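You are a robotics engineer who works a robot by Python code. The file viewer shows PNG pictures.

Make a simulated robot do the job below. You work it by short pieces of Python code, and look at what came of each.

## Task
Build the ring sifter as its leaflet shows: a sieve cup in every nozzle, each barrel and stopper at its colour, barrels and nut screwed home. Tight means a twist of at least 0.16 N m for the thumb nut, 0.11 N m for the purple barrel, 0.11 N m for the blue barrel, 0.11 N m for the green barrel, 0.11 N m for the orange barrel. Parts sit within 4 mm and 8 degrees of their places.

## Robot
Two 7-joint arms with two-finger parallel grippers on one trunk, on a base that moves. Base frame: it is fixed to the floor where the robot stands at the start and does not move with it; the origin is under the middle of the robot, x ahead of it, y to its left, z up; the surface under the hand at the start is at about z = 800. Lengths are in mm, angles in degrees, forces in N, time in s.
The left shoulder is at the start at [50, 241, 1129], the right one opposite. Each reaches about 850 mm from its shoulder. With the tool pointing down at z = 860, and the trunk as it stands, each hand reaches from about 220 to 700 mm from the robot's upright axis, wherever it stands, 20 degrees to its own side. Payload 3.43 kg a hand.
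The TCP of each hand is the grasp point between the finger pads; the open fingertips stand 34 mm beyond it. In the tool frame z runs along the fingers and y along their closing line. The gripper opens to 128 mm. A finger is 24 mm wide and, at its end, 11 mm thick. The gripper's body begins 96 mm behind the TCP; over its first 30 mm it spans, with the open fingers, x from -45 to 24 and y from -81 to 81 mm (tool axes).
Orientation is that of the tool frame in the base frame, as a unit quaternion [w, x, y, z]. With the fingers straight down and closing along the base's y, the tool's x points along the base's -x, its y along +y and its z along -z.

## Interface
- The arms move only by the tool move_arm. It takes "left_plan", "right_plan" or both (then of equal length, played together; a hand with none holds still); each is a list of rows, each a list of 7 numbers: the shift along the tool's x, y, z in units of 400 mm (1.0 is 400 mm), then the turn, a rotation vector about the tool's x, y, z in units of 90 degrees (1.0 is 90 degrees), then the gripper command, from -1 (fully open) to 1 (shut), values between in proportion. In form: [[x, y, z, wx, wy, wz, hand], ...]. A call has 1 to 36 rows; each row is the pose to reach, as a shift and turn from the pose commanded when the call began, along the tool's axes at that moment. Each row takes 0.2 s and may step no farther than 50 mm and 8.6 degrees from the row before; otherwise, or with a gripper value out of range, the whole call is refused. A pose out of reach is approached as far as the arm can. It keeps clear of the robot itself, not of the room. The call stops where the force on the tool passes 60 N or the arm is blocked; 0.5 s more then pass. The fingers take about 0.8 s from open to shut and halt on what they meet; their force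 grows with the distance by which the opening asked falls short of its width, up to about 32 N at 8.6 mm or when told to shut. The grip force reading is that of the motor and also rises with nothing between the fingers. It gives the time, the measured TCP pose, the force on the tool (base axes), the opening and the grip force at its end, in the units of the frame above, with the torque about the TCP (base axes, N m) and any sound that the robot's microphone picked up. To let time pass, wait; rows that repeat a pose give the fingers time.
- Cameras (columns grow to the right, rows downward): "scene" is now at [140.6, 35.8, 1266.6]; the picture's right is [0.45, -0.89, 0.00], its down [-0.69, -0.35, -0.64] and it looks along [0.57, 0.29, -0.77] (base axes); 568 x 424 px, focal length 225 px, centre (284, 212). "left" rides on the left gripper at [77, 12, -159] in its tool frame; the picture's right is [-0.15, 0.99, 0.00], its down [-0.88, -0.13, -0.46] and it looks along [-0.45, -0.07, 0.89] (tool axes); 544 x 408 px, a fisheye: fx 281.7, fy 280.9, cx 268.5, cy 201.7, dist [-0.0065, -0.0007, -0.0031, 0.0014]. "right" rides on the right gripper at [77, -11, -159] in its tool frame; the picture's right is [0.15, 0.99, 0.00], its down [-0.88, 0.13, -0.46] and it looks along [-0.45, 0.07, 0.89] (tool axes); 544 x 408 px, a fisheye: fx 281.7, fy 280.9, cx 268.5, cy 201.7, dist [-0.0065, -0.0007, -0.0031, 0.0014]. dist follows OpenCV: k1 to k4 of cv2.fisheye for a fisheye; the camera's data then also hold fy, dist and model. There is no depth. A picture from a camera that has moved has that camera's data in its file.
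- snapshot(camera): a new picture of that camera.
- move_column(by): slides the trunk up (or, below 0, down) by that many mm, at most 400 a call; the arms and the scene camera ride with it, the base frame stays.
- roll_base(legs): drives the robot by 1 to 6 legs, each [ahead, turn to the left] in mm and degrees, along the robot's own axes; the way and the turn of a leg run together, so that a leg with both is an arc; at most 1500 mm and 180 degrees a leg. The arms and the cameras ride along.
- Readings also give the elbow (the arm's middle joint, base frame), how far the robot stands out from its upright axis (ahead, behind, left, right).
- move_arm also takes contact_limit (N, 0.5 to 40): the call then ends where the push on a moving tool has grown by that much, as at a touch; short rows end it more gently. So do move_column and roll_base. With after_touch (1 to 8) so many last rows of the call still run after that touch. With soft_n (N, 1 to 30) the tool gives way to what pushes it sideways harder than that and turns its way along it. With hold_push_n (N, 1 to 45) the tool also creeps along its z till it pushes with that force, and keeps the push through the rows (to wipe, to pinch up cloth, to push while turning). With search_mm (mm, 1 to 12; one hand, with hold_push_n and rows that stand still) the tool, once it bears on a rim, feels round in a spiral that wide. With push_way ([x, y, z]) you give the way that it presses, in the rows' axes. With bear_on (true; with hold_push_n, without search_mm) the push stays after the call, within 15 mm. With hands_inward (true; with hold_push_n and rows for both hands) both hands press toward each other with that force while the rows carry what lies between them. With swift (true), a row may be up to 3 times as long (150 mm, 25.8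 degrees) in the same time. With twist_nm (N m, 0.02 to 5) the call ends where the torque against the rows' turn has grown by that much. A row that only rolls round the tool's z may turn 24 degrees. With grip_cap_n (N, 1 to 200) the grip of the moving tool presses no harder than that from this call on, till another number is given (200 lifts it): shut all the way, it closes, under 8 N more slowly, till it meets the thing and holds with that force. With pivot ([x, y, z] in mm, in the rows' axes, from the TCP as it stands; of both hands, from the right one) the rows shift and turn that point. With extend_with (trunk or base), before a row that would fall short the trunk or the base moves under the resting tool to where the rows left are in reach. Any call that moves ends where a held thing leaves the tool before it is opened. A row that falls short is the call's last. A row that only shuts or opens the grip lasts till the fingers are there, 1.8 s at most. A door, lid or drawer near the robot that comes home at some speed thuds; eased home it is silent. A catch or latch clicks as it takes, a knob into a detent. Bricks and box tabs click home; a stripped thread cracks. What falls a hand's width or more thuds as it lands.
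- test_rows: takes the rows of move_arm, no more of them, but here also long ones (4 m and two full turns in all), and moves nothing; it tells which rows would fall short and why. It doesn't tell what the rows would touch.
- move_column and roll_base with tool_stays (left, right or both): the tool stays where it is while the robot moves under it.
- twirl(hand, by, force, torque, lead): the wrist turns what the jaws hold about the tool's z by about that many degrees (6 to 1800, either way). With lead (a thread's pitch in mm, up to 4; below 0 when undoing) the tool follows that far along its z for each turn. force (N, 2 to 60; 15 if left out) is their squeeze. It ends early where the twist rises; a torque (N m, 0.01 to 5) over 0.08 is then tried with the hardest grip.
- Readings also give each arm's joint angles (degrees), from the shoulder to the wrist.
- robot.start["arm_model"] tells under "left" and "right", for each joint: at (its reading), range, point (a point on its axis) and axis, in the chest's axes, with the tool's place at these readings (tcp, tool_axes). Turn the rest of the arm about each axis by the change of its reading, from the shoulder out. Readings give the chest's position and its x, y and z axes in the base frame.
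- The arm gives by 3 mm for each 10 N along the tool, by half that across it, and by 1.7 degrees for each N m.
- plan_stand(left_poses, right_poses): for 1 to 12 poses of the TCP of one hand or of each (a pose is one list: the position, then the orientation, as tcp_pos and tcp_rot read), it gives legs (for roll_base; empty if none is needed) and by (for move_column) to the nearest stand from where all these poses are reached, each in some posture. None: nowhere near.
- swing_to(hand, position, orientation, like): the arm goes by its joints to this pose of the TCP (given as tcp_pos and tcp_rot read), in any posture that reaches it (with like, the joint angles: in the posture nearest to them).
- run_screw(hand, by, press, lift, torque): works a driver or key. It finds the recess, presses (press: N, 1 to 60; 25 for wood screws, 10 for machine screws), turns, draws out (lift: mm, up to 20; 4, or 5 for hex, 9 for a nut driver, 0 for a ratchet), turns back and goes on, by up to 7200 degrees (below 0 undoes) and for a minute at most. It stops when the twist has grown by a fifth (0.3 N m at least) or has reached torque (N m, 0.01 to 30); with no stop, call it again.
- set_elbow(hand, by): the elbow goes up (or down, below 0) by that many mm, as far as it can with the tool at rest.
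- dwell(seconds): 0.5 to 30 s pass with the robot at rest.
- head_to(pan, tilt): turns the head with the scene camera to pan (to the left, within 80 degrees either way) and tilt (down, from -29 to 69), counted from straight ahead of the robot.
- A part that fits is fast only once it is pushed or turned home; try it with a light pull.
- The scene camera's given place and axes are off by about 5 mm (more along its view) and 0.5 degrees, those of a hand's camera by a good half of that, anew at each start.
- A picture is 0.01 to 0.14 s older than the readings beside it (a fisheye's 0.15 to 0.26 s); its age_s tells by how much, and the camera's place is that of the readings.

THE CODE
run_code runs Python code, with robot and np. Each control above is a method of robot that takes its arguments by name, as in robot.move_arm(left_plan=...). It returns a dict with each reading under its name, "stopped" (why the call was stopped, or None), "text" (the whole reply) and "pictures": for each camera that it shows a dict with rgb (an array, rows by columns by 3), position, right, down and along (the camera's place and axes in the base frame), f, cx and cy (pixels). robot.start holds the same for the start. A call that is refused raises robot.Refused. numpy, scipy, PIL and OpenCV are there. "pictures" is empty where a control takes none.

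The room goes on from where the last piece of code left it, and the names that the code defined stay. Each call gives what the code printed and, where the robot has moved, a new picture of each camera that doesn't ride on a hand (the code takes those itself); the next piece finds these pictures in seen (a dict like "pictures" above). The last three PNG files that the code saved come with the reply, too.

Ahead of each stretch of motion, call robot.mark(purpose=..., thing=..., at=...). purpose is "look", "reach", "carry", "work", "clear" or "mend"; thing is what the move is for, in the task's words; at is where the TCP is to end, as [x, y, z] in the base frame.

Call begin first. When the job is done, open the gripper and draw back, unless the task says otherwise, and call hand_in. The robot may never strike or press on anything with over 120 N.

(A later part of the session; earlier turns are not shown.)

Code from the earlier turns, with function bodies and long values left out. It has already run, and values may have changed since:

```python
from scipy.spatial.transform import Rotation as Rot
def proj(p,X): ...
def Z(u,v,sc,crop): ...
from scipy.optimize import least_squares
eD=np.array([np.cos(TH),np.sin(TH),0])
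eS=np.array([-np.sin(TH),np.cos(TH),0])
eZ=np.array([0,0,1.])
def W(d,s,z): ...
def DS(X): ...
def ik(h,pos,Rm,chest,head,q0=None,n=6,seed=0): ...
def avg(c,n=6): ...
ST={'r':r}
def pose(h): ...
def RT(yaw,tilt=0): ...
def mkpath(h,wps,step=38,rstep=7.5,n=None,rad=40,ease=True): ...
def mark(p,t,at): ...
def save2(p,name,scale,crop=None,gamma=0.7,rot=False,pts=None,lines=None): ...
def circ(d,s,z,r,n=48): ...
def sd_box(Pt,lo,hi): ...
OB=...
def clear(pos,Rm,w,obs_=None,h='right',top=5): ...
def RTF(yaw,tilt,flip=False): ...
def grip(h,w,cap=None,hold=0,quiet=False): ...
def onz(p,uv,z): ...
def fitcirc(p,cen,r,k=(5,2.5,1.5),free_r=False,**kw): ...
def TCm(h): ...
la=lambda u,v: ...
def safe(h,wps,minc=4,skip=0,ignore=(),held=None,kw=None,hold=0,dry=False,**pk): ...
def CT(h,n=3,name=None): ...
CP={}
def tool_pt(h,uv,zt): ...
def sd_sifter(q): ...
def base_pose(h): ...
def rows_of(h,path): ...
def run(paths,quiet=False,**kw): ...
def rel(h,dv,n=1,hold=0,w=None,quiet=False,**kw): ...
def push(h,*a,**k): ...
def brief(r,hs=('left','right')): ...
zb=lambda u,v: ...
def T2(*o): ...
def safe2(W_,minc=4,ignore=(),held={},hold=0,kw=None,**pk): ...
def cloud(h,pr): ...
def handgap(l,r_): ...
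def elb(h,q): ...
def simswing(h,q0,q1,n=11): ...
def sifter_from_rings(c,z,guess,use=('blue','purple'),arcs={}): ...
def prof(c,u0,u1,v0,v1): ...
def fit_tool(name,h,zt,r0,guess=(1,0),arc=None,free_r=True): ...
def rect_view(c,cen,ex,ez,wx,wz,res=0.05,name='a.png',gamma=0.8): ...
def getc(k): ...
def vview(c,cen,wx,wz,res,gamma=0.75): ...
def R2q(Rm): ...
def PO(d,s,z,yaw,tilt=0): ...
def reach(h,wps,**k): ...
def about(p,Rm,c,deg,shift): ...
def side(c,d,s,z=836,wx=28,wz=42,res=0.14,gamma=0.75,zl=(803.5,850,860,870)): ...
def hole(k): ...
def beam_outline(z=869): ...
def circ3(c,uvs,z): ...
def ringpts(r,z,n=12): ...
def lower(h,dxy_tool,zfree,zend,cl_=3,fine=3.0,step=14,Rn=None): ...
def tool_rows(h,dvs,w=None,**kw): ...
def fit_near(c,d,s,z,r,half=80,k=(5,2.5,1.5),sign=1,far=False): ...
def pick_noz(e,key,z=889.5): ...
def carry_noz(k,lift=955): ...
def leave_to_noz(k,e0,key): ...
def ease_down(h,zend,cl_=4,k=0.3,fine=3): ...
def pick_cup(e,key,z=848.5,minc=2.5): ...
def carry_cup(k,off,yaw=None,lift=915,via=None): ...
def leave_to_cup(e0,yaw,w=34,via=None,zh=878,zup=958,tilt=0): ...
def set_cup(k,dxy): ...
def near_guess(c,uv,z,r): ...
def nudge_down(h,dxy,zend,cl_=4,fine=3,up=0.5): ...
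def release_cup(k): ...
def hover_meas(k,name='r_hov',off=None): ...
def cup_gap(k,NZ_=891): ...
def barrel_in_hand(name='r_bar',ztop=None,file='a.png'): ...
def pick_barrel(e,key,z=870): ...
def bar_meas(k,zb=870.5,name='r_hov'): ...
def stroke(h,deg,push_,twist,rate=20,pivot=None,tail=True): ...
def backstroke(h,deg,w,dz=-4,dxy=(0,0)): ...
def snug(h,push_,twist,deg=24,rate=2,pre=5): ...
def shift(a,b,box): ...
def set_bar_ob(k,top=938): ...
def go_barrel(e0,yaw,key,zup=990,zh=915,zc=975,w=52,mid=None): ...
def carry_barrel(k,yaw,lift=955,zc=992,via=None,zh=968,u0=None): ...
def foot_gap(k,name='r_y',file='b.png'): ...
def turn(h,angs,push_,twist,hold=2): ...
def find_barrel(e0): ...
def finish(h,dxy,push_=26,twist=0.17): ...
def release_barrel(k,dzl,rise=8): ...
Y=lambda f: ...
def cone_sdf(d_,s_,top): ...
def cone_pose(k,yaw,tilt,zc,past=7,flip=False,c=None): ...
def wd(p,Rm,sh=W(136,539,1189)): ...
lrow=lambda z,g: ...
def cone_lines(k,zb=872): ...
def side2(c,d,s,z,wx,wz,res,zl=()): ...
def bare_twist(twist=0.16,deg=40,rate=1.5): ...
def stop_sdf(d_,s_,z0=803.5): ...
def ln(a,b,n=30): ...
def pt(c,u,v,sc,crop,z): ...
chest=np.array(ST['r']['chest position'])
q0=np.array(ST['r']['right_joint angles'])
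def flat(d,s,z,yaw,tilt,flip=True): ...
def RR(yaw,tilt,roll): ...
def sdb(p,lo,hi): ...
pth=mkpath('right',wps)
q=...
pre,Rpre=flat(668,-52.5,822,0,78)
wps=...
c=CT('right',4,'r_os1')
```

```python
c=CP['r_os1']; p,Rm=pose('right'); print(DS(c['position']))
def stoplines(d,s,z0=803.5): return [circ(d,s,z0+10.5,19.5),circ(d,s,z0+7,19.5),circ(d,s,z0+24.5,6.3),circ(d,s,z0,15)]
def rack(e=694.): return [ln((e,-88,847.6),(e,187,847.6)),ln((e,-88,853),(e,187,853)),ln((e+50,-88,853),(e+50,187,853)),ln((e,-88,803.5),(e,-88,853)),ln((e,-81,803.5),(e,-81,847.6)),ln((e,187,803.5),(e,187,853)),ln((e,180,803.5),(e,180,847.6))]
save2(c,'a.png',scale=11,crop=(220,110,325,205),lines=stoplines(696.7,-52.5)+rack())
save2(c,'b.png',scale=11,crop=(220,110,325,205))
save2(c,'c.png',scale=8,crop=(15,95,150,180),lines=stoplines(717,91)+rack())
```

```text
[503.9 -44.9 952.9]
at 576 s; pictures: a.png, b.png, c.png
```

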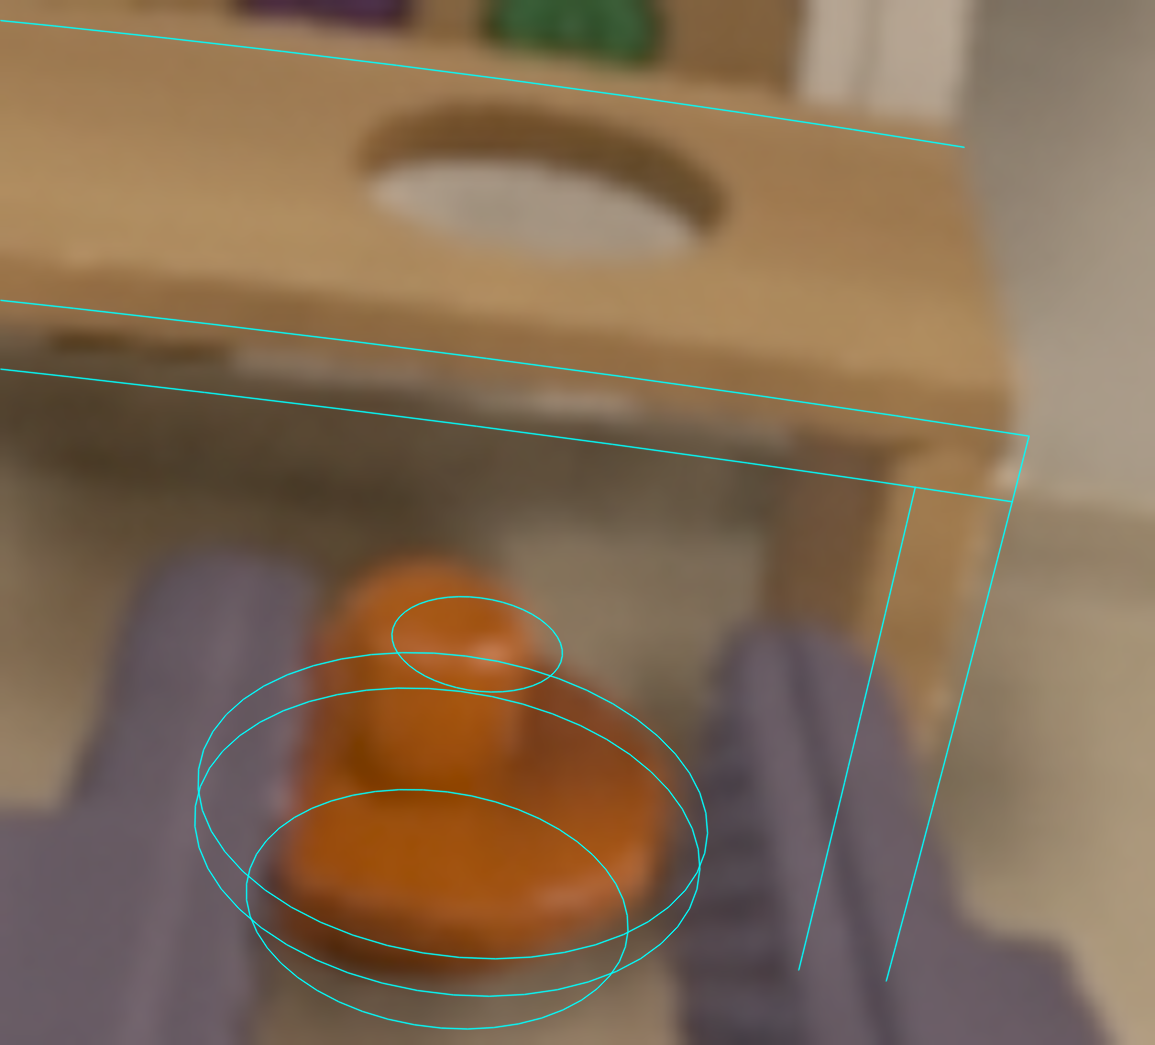

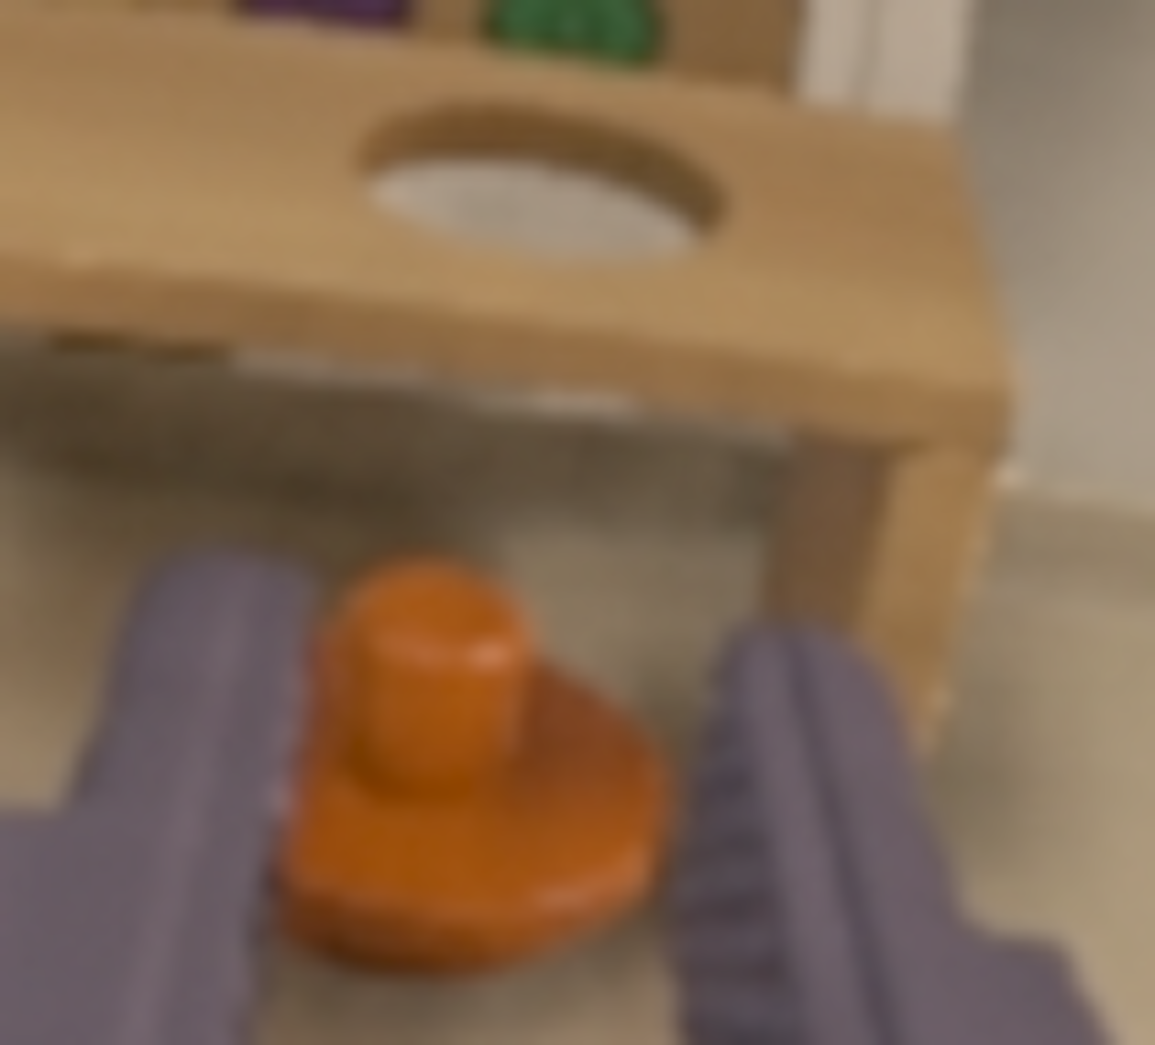

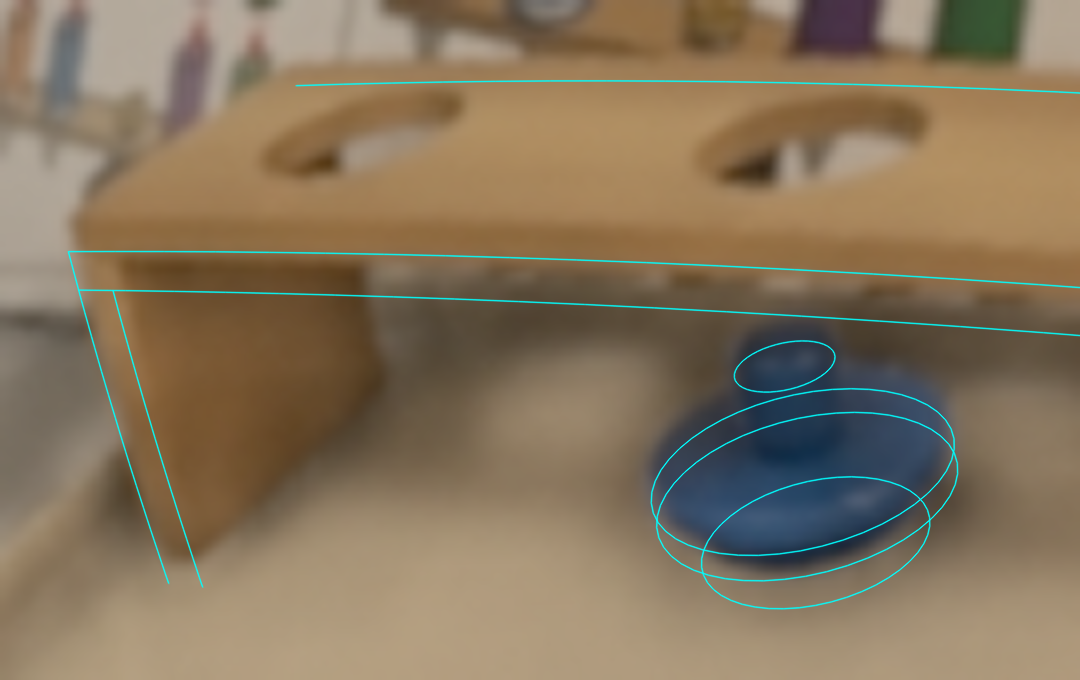

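```python
save2(CP['r_os1'],'a.png',scale=8,crop=(15,95,150,180))
save2(CP['r_ps'],'b.png',scale=8,crop=(320,230,450,300))
save2(CP['r_ps'],'c.png',scale=7,crop=(145,185,305,295))
```

```text
at 576 s; pictures: a.png, b.png, c.png
```

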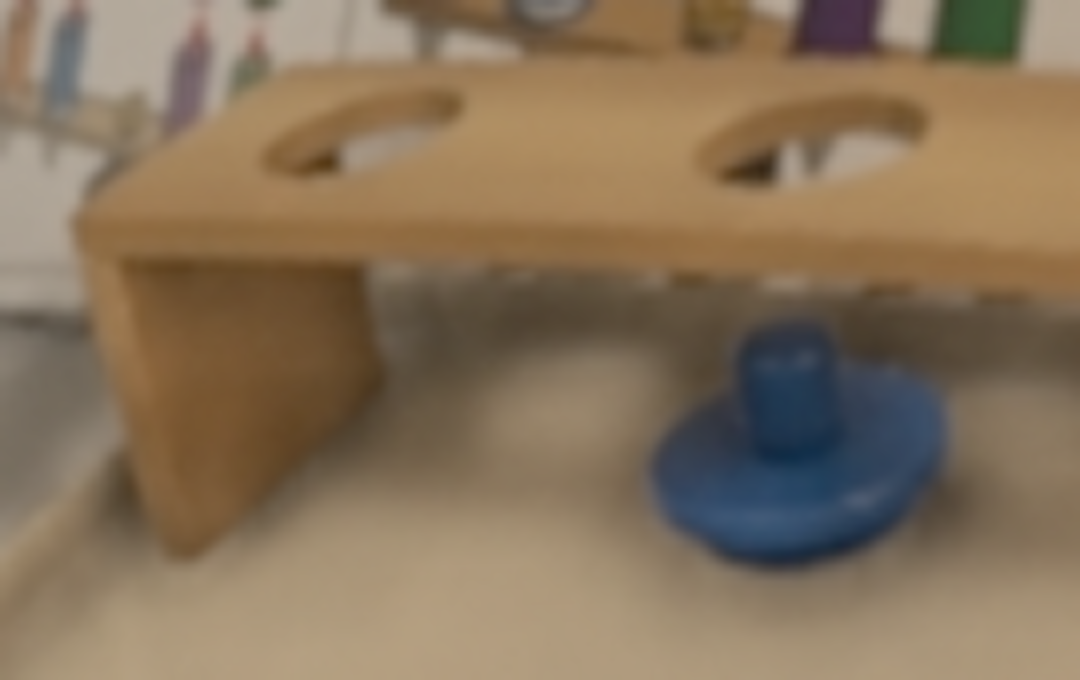

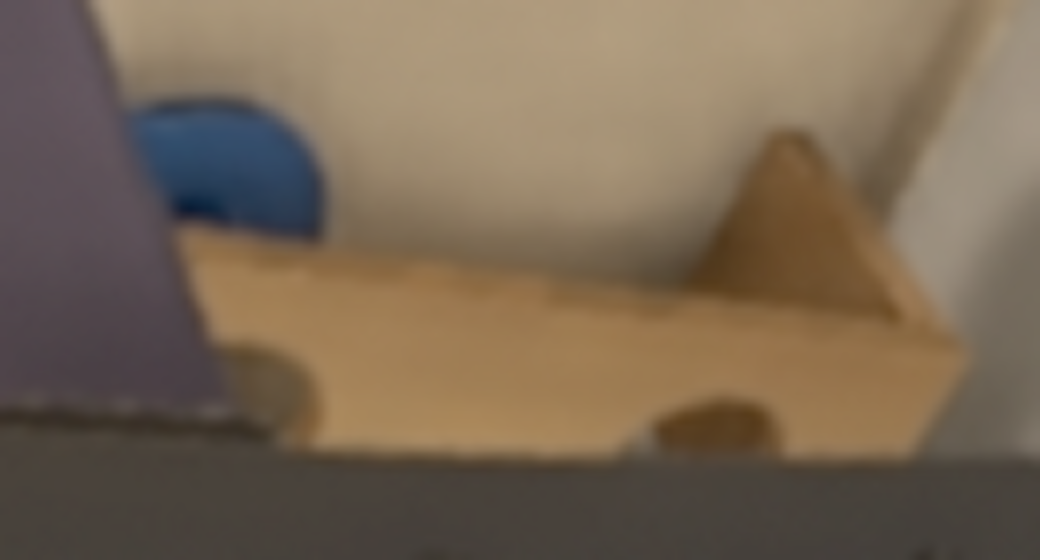

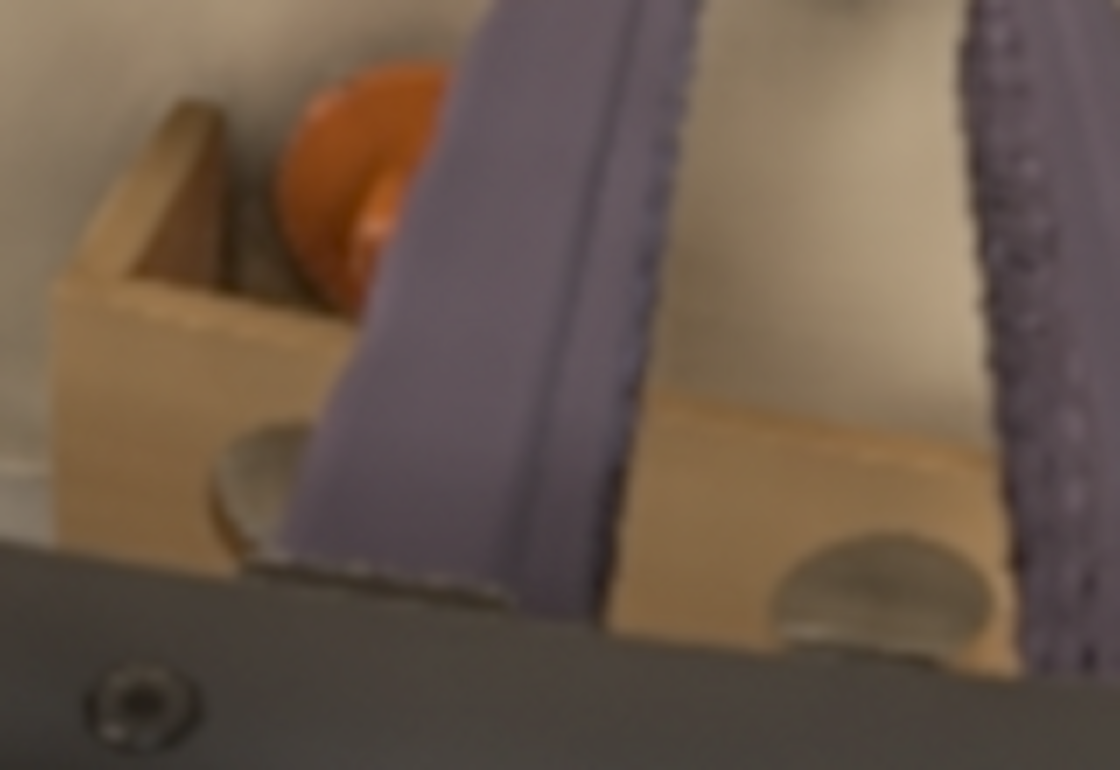

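```python
obsB=[]
def ad(nm,sc,crop,**k):
    for key,(u,v) in k.items(): obsB.append((nm,key,np.array(Z(u,v,sc,crop))))
ad('r_os1',11,(220,110,325,205),TFR=(1013,388),TBR=(960,125),UIR=(890,447),OK=(438,610),H0=(543,185))
ad('r_os1',8,(15,95,150,180),TFL=(72,213),TBL=(290,66),UIL=(122,258),FIL=(197,560),FOL=(166,554),FBIL=(386,382),BK=(785,347),H3=(363,133),H2=(813,139))
ad('r_ps',8,(320,230,450,300),TFL=(970,352),UIL=(900,322),FIL=(775,130),FOL=(806,132))
ad('r_ps',7,(145,185,305,295),TFR=(50,292),UIR=(127,277),FOR=(178,98),FIR=(226,106),H1=(884,603))
ad('r_gs_held',8,(410,130,544,245),OK=(515,305),FOR=(138,206),FIR=(192,210),TFR=(408,390),TBR=(290,865),UIR=(435,360),H0=(605,612),H1=(992,570),FBOR=(72,612))
ad('r_gs',8,(395,115,544,225),OK=(440,300),FOR=(95,228),TFR=(315,365),TBR=(238,803),UIR=(345,343),H0=(525,577),H1=(920,553))
ad('r_ps_held',10,(130,205,225,280),OK=(618,425),FOR=(285,143),FIR=(357,160),UIR=(185,455),TFR=(72,480))
names=['r_os1','r_ps','r_gs_held','r_gs','r_ps_held']
def struct(x):
    e,sR,sL,yw,dep,zt,zu,lt,od,os_,bd,bs,kz=x[:13]
    f=lambda dd,s,z:W(e+dd-np.radians(yw)*(s-50),s+np.radians(yw)*dd,z)
    S=dict(TFR=f(0,sR,zt),TBR=f(dep,sR,zt),UIR=f(0,sR+lt,zu),TFL=f(0,sL,zt),TBL=f(dep,sL,zt),UIL=f(0,sL-lt,zu),FIL=f(0,sL-lt,803.5),FOL=f(0,sL,803.5),FBIL=f(dep,sL-lt,803.5),
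           FOR=f(0,sR,803.5),FIR=f(0,sR+lt,803.5),FBOR=f(dep,sR,803.5),OK=W(od,os_,kz),BK=W(bd,bs,kz))
    for i in range(4): S['H%d'%i]=f(dep/2,(sR+sL)/2+(i-1.5)*x[13],zt)
    return S
def camadj(c,t,rv,mv):
    q=dict(c); A=np.array([c['right'],c['down'],c['along']]).T
    A2=Rot.from_rotvec(np.radians(rv)).as_matrix()@A@Rot.from_rotvec(np.radians(mv)).as_matrix()
    q['right'],q['down'],q['along']=A2.T; q['position']=c['position']+t[0]*eD+t[1]*eS+t[2]*eZ; return q
def BA(names,obsB,sig_t=1.3,sig_r=0.2):
    n=len(names)
    def res(x):
        S=struct(x); r=[]; mv=x[14:17]
        cams={nm:camadj(CP[nm],x[17+6*i:20+6*i],x[20+6*i:23+6*i],mv) for i,nm in enumerate(names)}
        for nm,k,uv in obsB: r+=list((proj(cams[nm],np.array([S[k]]))[0]-uv)/0.5)
        r+=list(mv/0.3)
        for i in range(n): r+=list(x[17+6*i:20+6*i]/sig_t)+list(x[20+6*i:23+6*i]/sig_r)
        r.append((x[12]-828)/1.0)
        return np.array(r)
    x0=np.r_[694,-88,187,0,50,853,847.6,7,696.7,-52.5,717,91,828,69,np.zeros(3+6*n)]
    s=least_squares(res,x0,loss='soft_l1'); x=s.x
    print(dict(zip('e sR sL yaw dep zt zu lt od os bd bs kz pitch'.split(),np.round(x[:14],1).tolist())),'mount',x[14:17].round(2))
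    for i,nm in enumerate(names): print(nm,x[17+6*i:20+6*i].round(1),x[20+6*i:23+6*i].round(2))
    print('rms px',np.sqrt(np.mean(s.fun[:2*len(obsB)]**2))*.5); return x
xB=BA(names,obsB)
```

```text
{'e': 692.3, 'sR': -86.6, 'sL': 187.1, 'yaw': -0.1, 'dep': 48.1, 'zt': 853.3, 'zu': 847.4, 'lt': 7.2, 'od': 695.3, 'os': -50.0, 'bd': 716.0, 'bs': 91.7, 'kz': 826.5, 'pitch': 68.9} mount [ 0.64  0.35 -0.02]
r_os1 [-4.9  0.5 -4.4] [-0.07  0.03  0.11]
r_ps [ 1.2 -0.4 -0.2] [ 0.01 -0.   -0.21]
r_gs_held [-0.  -0.3 -0.3] [0.12 0.16 0.02]
r_gs [-0.6 -0.   0.3] [0.13 0.15 0.03]
r_ps_held [1.4 0.2 1. ] [-0.06 -0.09  0.08]
rms px 0.47284155533511996
at 576 s; pictures: none, as the robot has not moved
```

```python
def tipshift(nm,x,i,Xn):
    c=CP[nm]; q=camadj(c,x[17+6*i:20+6*i],x[20+6*i:23+6*i],x[14:17])
    A=np.array([c['right'],c['down'],c['along']]); A2=np.array([q['right'],q['down'],q['along']])
    return DS(q['position']+A2.T@(A@(Xn-c['position'])))-DS(Xn)
p,Rm=pose('right'); tip=p+Rm@np.array([0,0,35.])
print('flat',tipshift('r_os1',xB,0,tip), DS(p+Rm@np.array([-12,0,35.5])))
for i,nm in enumerate(names[1:],1):
    c=CP[nm]; T=TCm('right'); A=np.array([c['right'],c['down'],c['along']]).T; At=np.array([T['right'],T['down'],T['along']]).T
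    Rr=A@At.T; pp=c['position']-Rr@T['position']; print(nm,tipshift(nm,xB,i,pp+Rr@np.array([0,0,35.])))
print(TCm('right')['position'])
s0=robot.snapshot(camera='right'); pc=s0['pictures']['right']; print((np.array(pc['position'])-p)@Rm)
c=CP['r_os1']
def fing(p,Rm,w): 
    L=[]
    for sg in(1,-1):
        L.append(np.array([p+Rm@np.array([x,sg*y,34]) for x,y in [(-12,w/2),(12,w/2),(12,w/2+11),(-12,w/2+11),(-12,w/2)]]))
        L.append(np.array([p+Rm@np.array([12,sg*w/2,z]) for z in np.linspace(34,-60,10)])); L.append(np.array([p+Rm@np.array([-12,sg*w/2,z]) for z in np.linspace(34,-60,10)]))
    return L
save2(c,'a.png',scale=7,crop=(190,140,350,280),lines=fing(p,Rm,25.5))
```

```text
flat [-3.6 -0.2 -2.5] [669.  -53.8 823.3]
r_ps [-1.1  0.1 -1.1]
r_gs_held [-2.5  1.6 -1.5]
r_gs [-3.   1.9 -0.8]
r_ps_held [-0.8  0.8  0.2]
[  81.17837666   -8.46387333 -152.6075801 ]
[  76.93945471   -8.92292682 -158.76149308]
at 576 s; pictures: a.png
```

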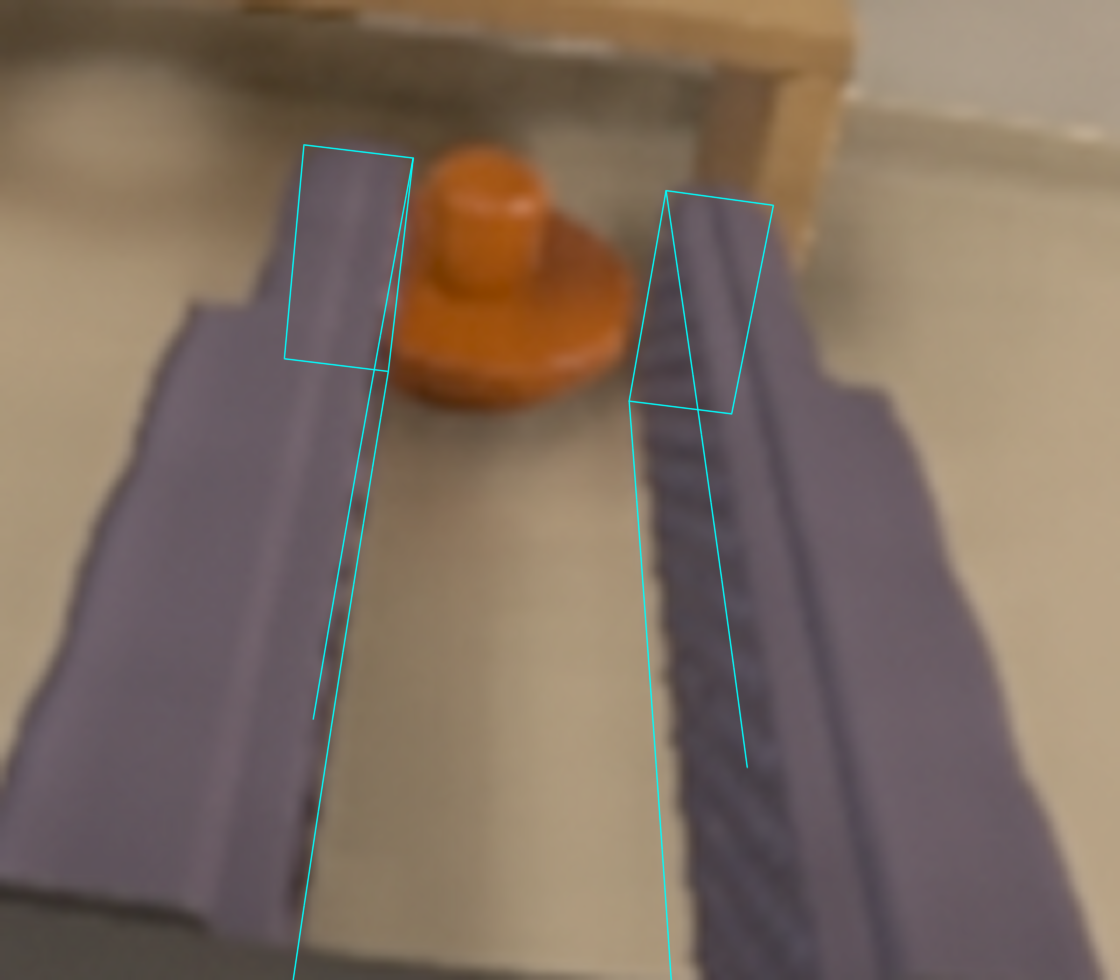

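```python
OB['ostop']=stop_sdf(698.9,-49.8)
a1=flat(684,-50.2,819.3,0,78); a2=flat(704,-49.8,818.6,0,78)
r=safe('right',[(a1[0],a1[1],None),(a2[0],a2[1],None)],minc=1.0,hold=2,step=12,kw=dict(contact_limit=3))
c=CT('right',4,'r_os2'); p,Rm=pose('right'); print(DS(p+Rm@np.array([-12,0,35.5])))
save2(c,'a.png',scale=9,crop=(205,115,330,225))
save2(c,'b.png',scale=2)
```

```text
clear (2.2, 'fL', 'plate', 4) rows 5 
right DS [671.5 -49.7 839. ] yaw -180.0 tilt 78.3 F [ 0.3  0.1 -0.4] [0.25, 0.1, -0.44] T [0.02, -0.03, 0.0] w 25.5 ff 0.1 q [57.0, 74.6, -116.5, 108.7, -50.1, -64.4, -41.2]
  t 578.3 stopped:  []
[703.8 -49.7 820.1]
at 578 s; pictures: scene, a.png, b.png
```

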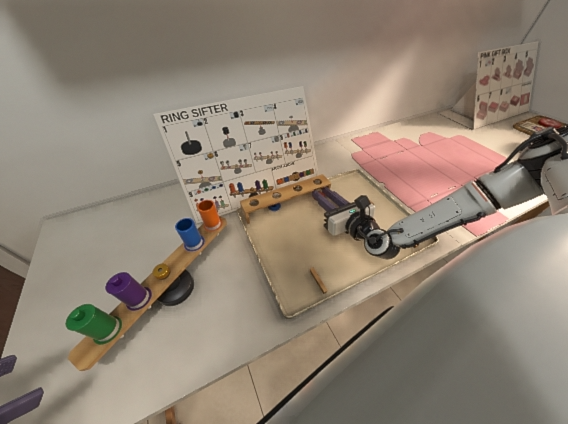

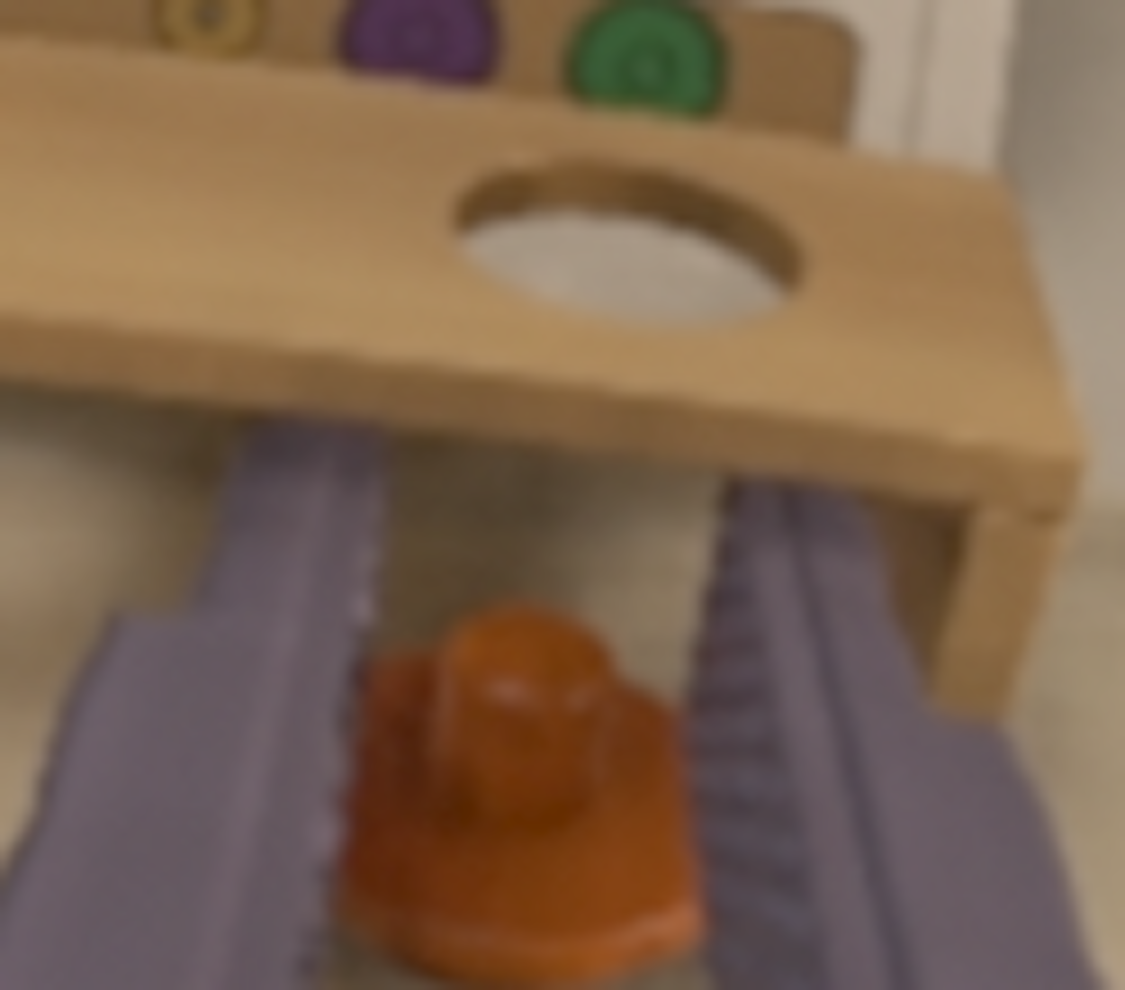

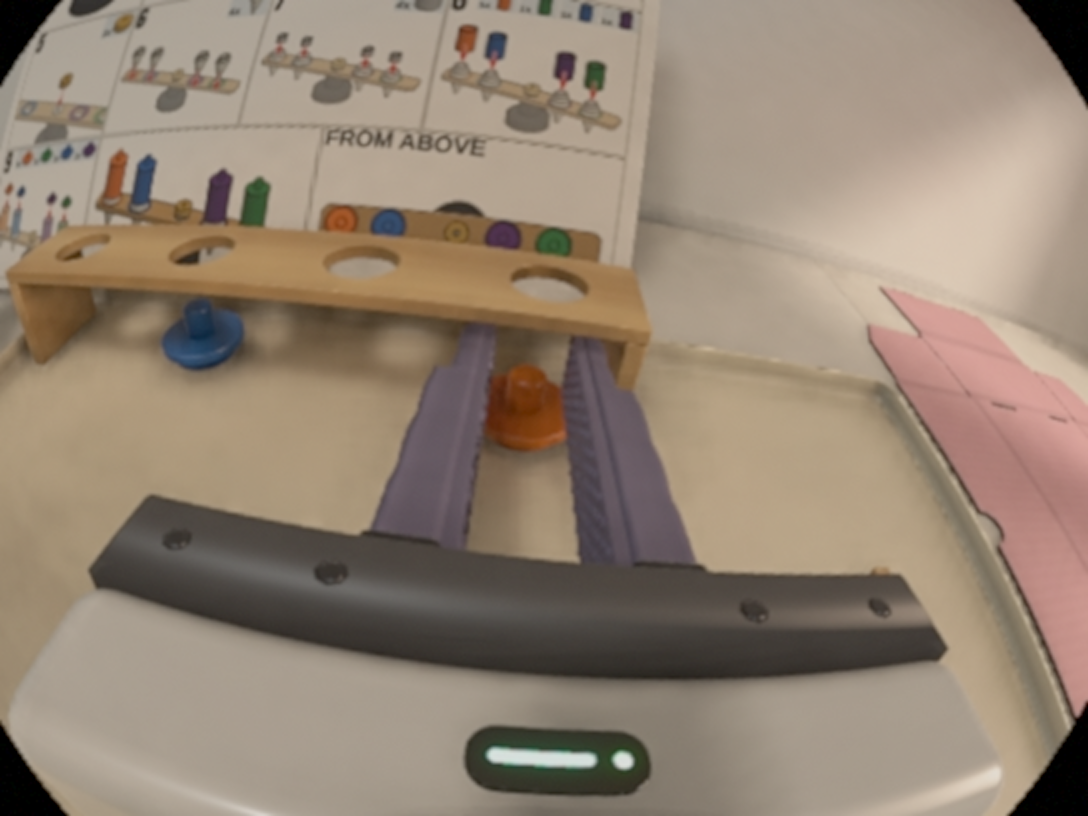

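```python
save2(CP['r_os2'],'a.png',scale=8,crop=(0,105,135,190))
ad('r_os2',9,(205,115,330,225),TFR=(1082,462),TBR=(1005,180),UIR=(972,505),OK=(527,655),H0=(628,243))
```

```text
at 578 s; pictures: a.png
```

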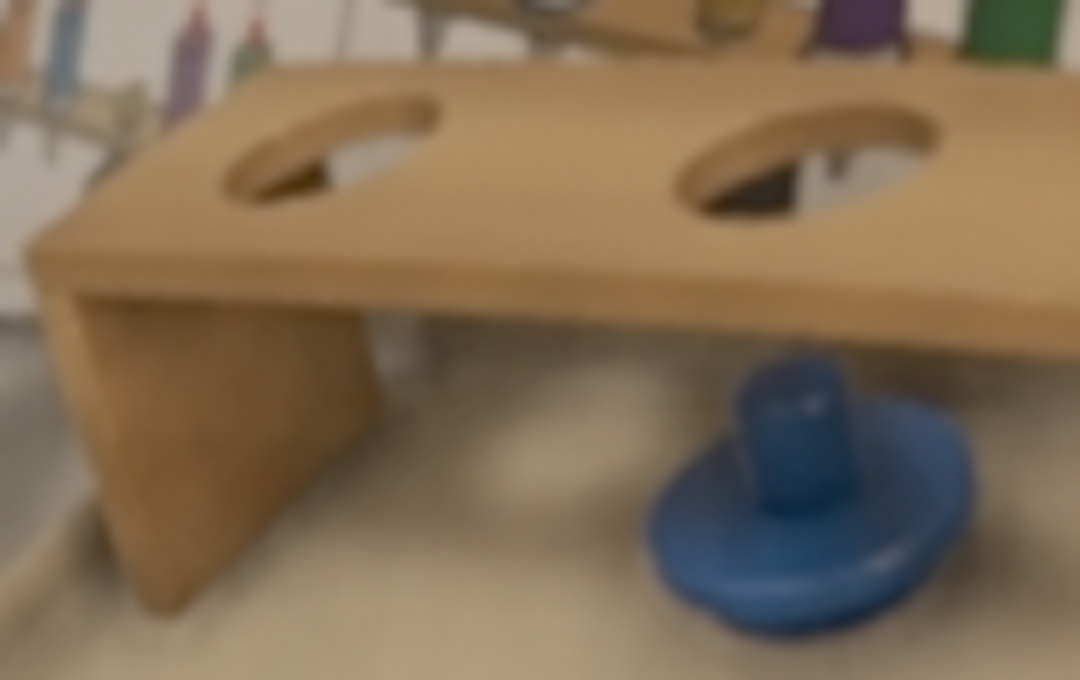

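```python
ad('r_os2',8,(0,105,135,190),TFL=(22,252),TBL=(275,66),UIL=(75,295),FIL=(175,616),FOL=(145,610),FBIL=(386,415),BK=(792,383),H3=(332,149),H2=(808,161))
names=['r_os1','r_ps','r_gs_held','r_gs','r_ps_held','r_os2']
xB=BA(names,obsB,sig_t=2.5)
p,Rm=pose('right'); tip=p+Rm@np.array([0,0,35.]); sh=tipshift('r_os2',xB,5,tip)
print(sh,'corner',DS(p+Rm@np.array([-12,0,34.]))+sh,'upper',DS(p+Rm@np.array([12,0,34.]))+sh)
```

```text
{'e': 693.2, 'sR': -86.7, 'sL': 186.8, 'yaw': -0.2, 'dep': 48.0, 'zt': 853.3, 'zu': 847.5, 'lt': 7.2, 'od': 696.2, 'os': -49.8, 'bd': 718.1, 'bs': 91.9, 'kz': 826.5, 'pitch': 68.8} mount [0.79 0.42 0.03]
r_os1 [-4.4  0.8 -5.1] [-0.06 -0.01  0.07]
r_ps [ 2.8 -0.9 -0.1] [ 0.04  0.02 -0.24]
r_gs_held [ 0.8 -0.6 -0.6] [0.13 0.1  0.01]
r_gs [ 0.  -0.6  0.6] [ 0.11  0.08 -0.01]
r_ps_held [2.2 0.3 2.1] [-0.08 -0.05  0.06]
r_os2 [-4.3  1.1 -5.6] [-0.06 -0.02  0.04]
rms px 0.45004259291615367
[-2.5 -0.1 -3.1] corner [699.8 -49.8 817.3] upper [704.7 -49.8 840.8]
at 578 s; pictures: none, as the robot has not moved
```

```python
r=grip('right',0,cap=15,hold=2)
c=CT('right',4,'r_os3'); p,Rm=pose('right'); POSE_os=(p,Rm)
save2(c,'a.png',scale=9,crop=(205,140,330,245))
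```

```text
right DS [673.2 -49.9 838.7] yaw -180.0 tilt 78.3 F [-0.5  0.3  0.2] [-0.14, 0.12, 0.14] T [0.02, 0.0, -0.01] w 12.6 ff 15.3 q [57.0, 74.6, -116.5, 108.6, -50.1, -64.3, -41.1]
  t 580.1 stopped:  []
at 580 s; pictures: scene, a.png
```

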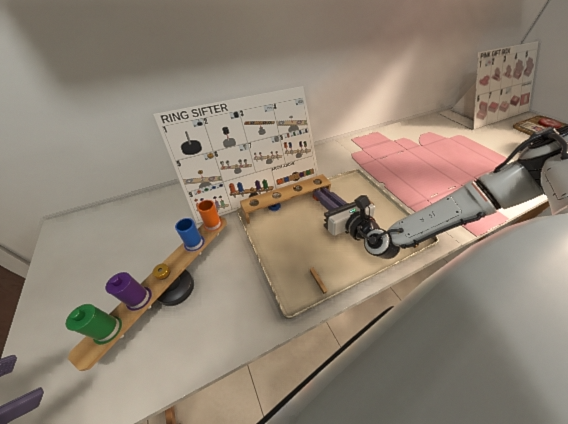

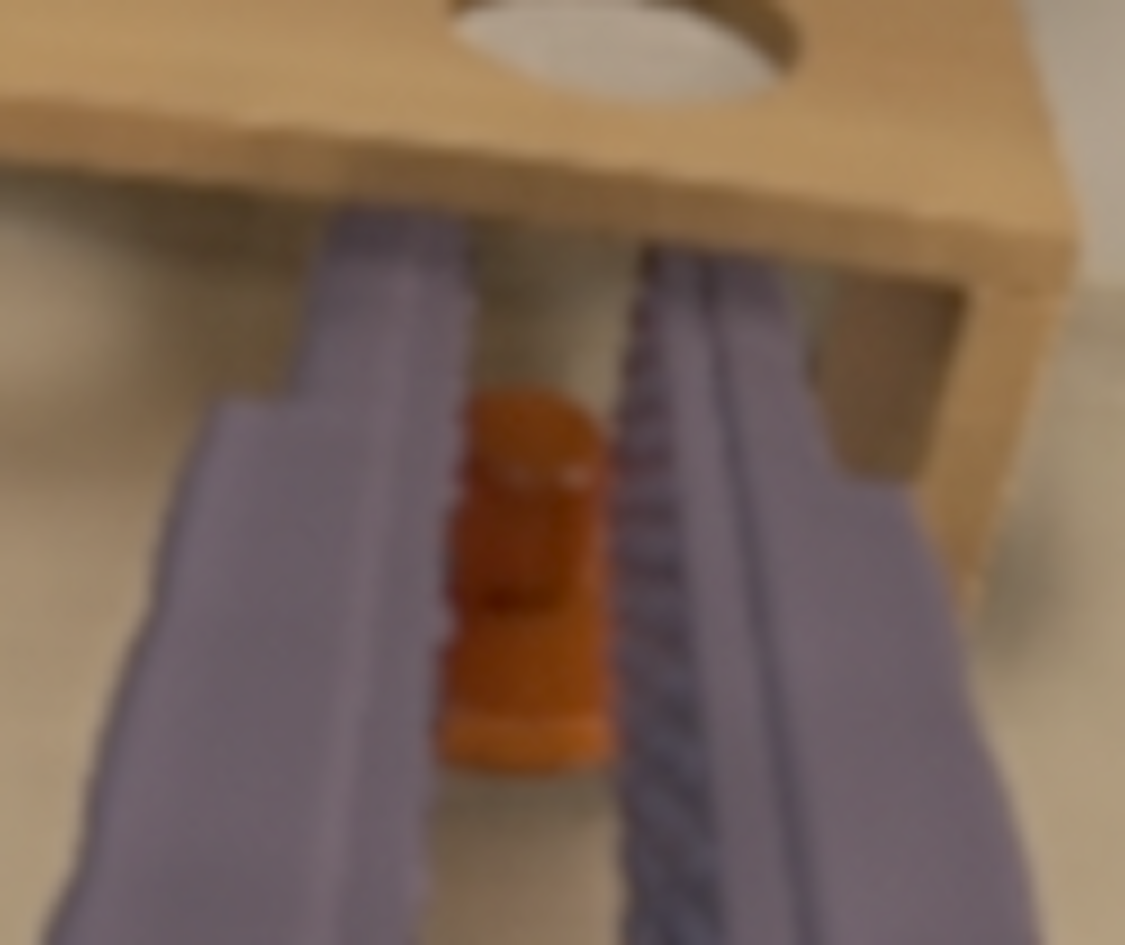

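```python
def tcp_of(c):
    T=TCm('right'); A=np.array([c['right'],c['down'],c['along']]).T; At=np.array([T['right'],T['down'],T['along']]).T
    Rr=A@At.T; return c['position']-Rr@T['position'],Rr
p2,R2=tcp_of(CP['r_os2']); q2=camadj(CP['r_os2'],xB[47:50],xB[50:53],xB[14:17])
FC={'position':(q2['position']-p2)@R2,**{k:q2[k]@R2 for k in('right','down','along')}}
def flatcam(c):
    p_,R_=tcp_of(c); q=dict(c); q['position']=p_+R_@FC['position']
    for k in('right','down','along'): q[k]=R_@FC[k]
    return q
SO=(W(696.0,-49.8,803.5)-p2)@R2; UP=eZ@R2      # plug bottom centre and the stopper's axis in the tool frame
print(FC['position'],SO,UP)
def heldflat(S0,UP):
    e1=np.array([0,1.,0]); e1-=UP*(e1@UP); e1/=np.linalg.norm(e1); e2=np.cross(UP,e1); a=np.linspace(0,2*np.pi,16,endpoint=False)
    return np.vstack([S0+UP*h+r*(np.cos(a)[:,None]*e1+np.sin(a)[:,None]*e2) for h,r in[(0,15),(7,19.6),(10.5,19.6),(24,6.3)]])
OB.pop('ostop',None)
Rp=RTF(35,78.2,True); tgt=W(676.3,280.7,938.5+10)-Rp@SO; print(DS(tgt))
p,Rm=pose('right')
mark('carry','orange stopper',tgt-eZ*17)
wps=[(p-Rm[:,2]*48,None,None),(W(628,-20,885),RTF(4,78.2,True),None),(W(640,170,985),RTF(25,78.2,True),None),(tgt+eZ*8-eS*12,Rp,None),(tgt,Rp,None)]
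safe('right',wps,minc=1.0,skip=1,held=heldflat(SO,UP),hold=2,rad=14,step=30,dry=True)
for i,(a,b,w) in enumerate(mkpath('right',wps,rad=14,step=30)[:6]): print(DS(a),clear(a,b,13,OB,'right',top=1))
```

```text
[  74.79631759   -9.5604865  -155.63089653] [-29.79339401   0.08405069  31.21034351] [ 0.97925075  0.00044024 -0.20265184]
[656.2 266.7 984. ]
clear (6.1, 'held', 'floor', 1) rows 16 
[658.  -49.9 841.9] [(0.9, 'fL', 'plate')]
[632.  -48.8 848.6] [(20.4, 'body', 'floor')]
[627.1 -34.7 867.1] [(33.3, 'fL', 'plate')]
[628.3 -15.2 886.9] [(36.4, 'fL', 'plate')]
[629.9   9.5 900.5] [(42.2, 'fL', 'plate')]
[631.4  34.4 913.7] [(50.8, 'fL', 'plate')]
at 580 s; pictures: scene
```

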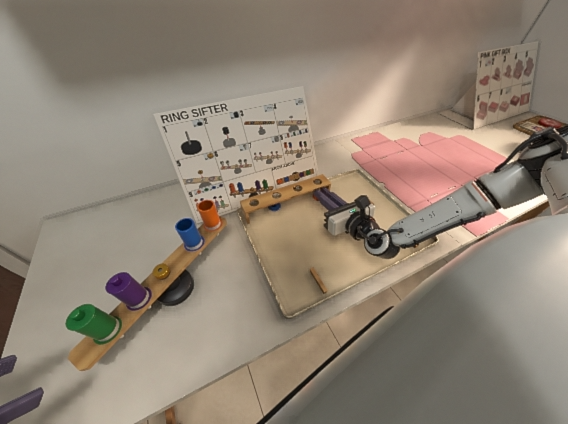

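```python
wps[0]=(p-eD*46+eZ*6.5,None,None)
r=safe('right',wps,minc=1.0,skip=1,held=heldflat(SO,UP),hold=2,rad=14,step=30)
c=CT('right',5,'r_op1'); cf=flatcam(c); p,Rm=pose('right')
save2(c,'a.png',scale=2)
save2(cf,'b.png',scale=8,crop=(205,155,330,275),lines=[circ(676.3,280.7,938.5,18.7),circ(676.3,280.7,938.5,15.7)])
```

```text
clear (4.1, 'held', 'floor', 1) rows 16 
right DS [655.2 267.5 985. ] yaw -145.0 tilt 78.2 F [ 0.6 -0.6 -0.1] [0.12, 0.22, -0.42] T [0.0, 0.02, -0.04] w 12.6 ff 15.4 q [77.1, 56.1, -108.7, 129.0, -23.9, -51.5, -76.9]
  t 583.9 stopped:  []
at 584 s; pictures: scene, a.png, b.png
```

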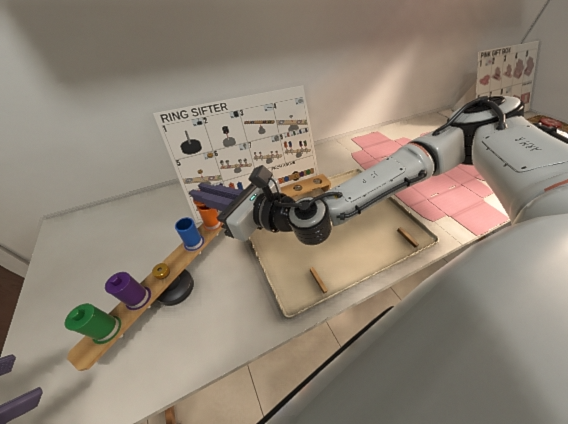

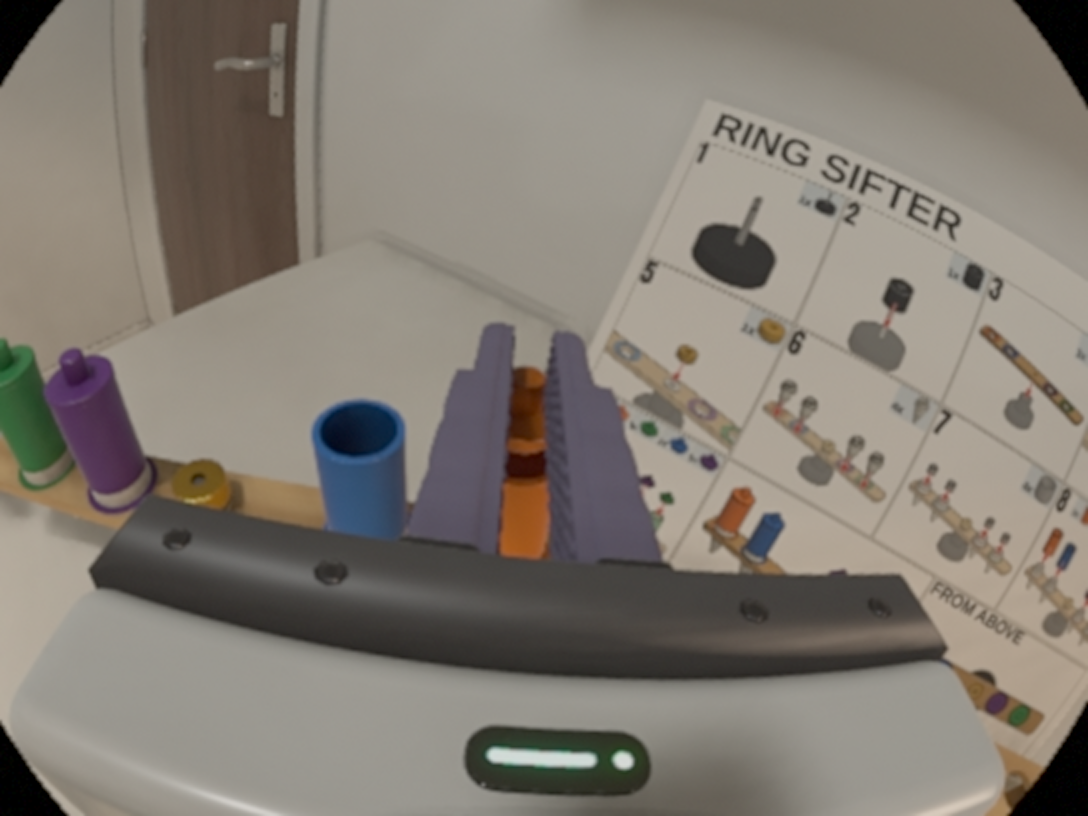

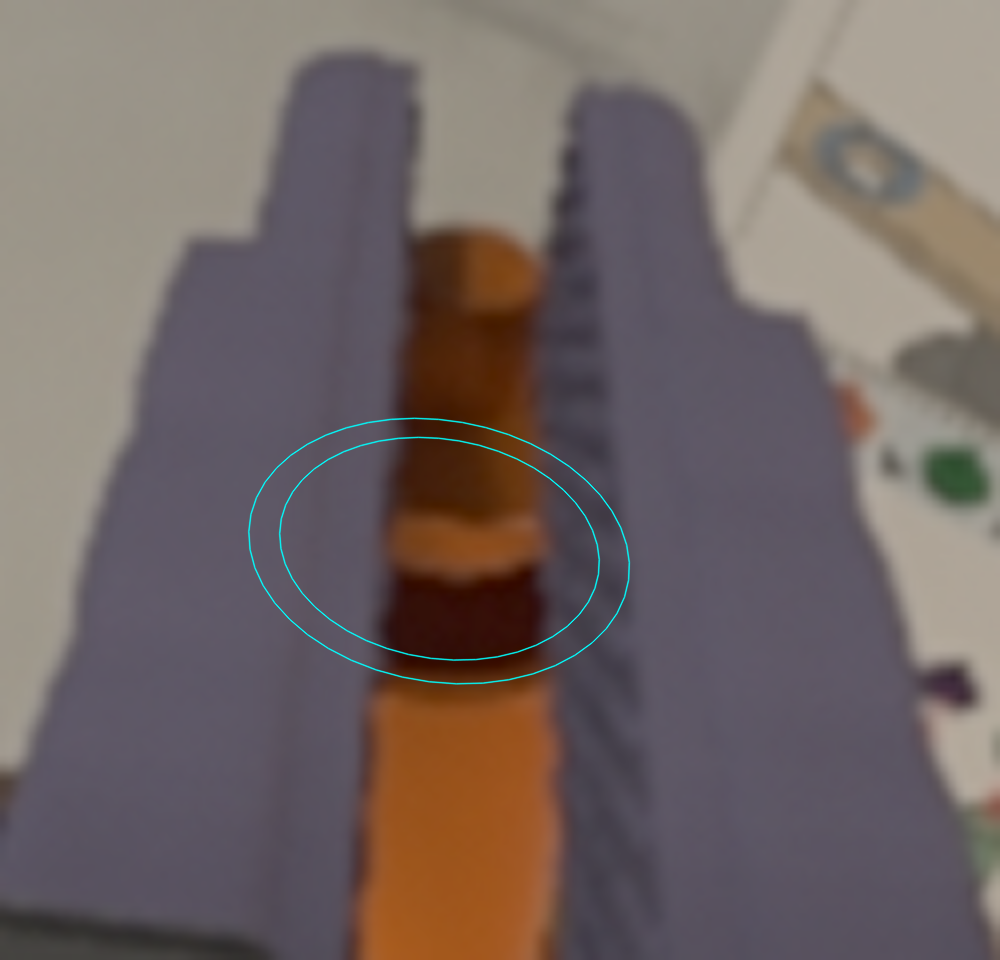

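```python
cf=flatcam(CP['r_op1']); p,Rm=pose('right')
for z in (934,936,938,940):
    g=DS(onz(cf,np.array([[180,213]]),z)[0])
    f=fitcirc(cf,W(g[0],g[1],z),15.7,free_r=True,sign=1,k=(2,1.5,1)); 
    g2=DS(f[0]); cp=DS(cf['position']); a=np.degrees(np.arctan2(cp[1]-g2[1],cp[0]-g2[0]))
    fo=fitcirc(cf,f[0],18.7,free_r=True,sign=1,k=(1.5,1.2),arc=[(a+85,a+275)],n=72)
    print(z,g2,round(f[1],2),f[4],'outer',DS(fo[0]),round(fo[1],2),fo[4])
# the same in the earlier vertical pictures
for nm in ('r_pp1','r_pp2','r_gp1','r_gp2'):
    o=[]
    for d,s in ((639.7,333.4),(677.3,280.1)):
        best=None
        for dd in (-1,0,1):
          for ds in (-1,0,1):
            f=fitcirc(CP[nm],W(d+dd,s+ds,937),15.5,free_r=True,sign=1,k=(1.5,1.2,1))
            if f[4][0]>25 and (best is None or f[4][2]<best[4][2]): best=f
        o.append(best)
    try: print(nm,[(DS(f[0])[:2],round(f[1],2),f[4]) for f in o],DS(o[1][0])-DS(o[0][0]))
    except Exception as e: print(nm,'-')
print('stopper',DS(p+Rm@SO))
sc=avg('scene',8); SC_op1=sc
save2(sc,'a.png',scale=13,crop=(168,172,243,252),gamma=0.65)
save2(cf,'b.png',scale=12,crop=(145,190,220,275),gamma=0.65)
```

```text
934 [641.  335.8 934. ] 15.77 (45, 45, 0.22) outer [639.8 334.7 934. ] 19.19 (28, 28, 0.33)
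936 [639.7 334.1 936. ] 15.57 (45, 45, 0.22) outer [638.5 332.9 936. ] 18.96 (29, 29, 0.33)
938 [638.3 332.3 938. ] 15.36 (45, 45, 0.22) outer [637.2 331.1 938. ] 18.71 (29, 29, 0.31)
940 [637.  330.5 940. ] 15.16 (45, 45, 0.22) outer [635.9 329.4 940. ] 18.44 (28, 28, 0.28)
r_pp1 [(array([639.8, 333.4]), np.float64(15.67), (44, 44, 0.12)), (array([677.3, 280.2]), np.float64(15.85), (43, 43, 0.22))] [ 37.5 -53.2   0. ]
r_pp2 [(array([638.7, 334. ]), np.float64(15.63), (40, 40, 0.15)), (array([676.2, 280.9]), np.float64(15.73), (46, 46, 0.24))] [ 37.5 -53.1   0. ]
r_gp1 [(array([636.8, 335.6]), np.float64(15.35), (43, 43, 0.25)), (array([673.4, 283.4]), np.float64(15.39), (48, 48, 0.2))] [ 36.6 -52.2   0. ]
r_gp2 -
stopper [675.3 281.5 949.5]
at 584 s; pictures: a.png, b.png
```

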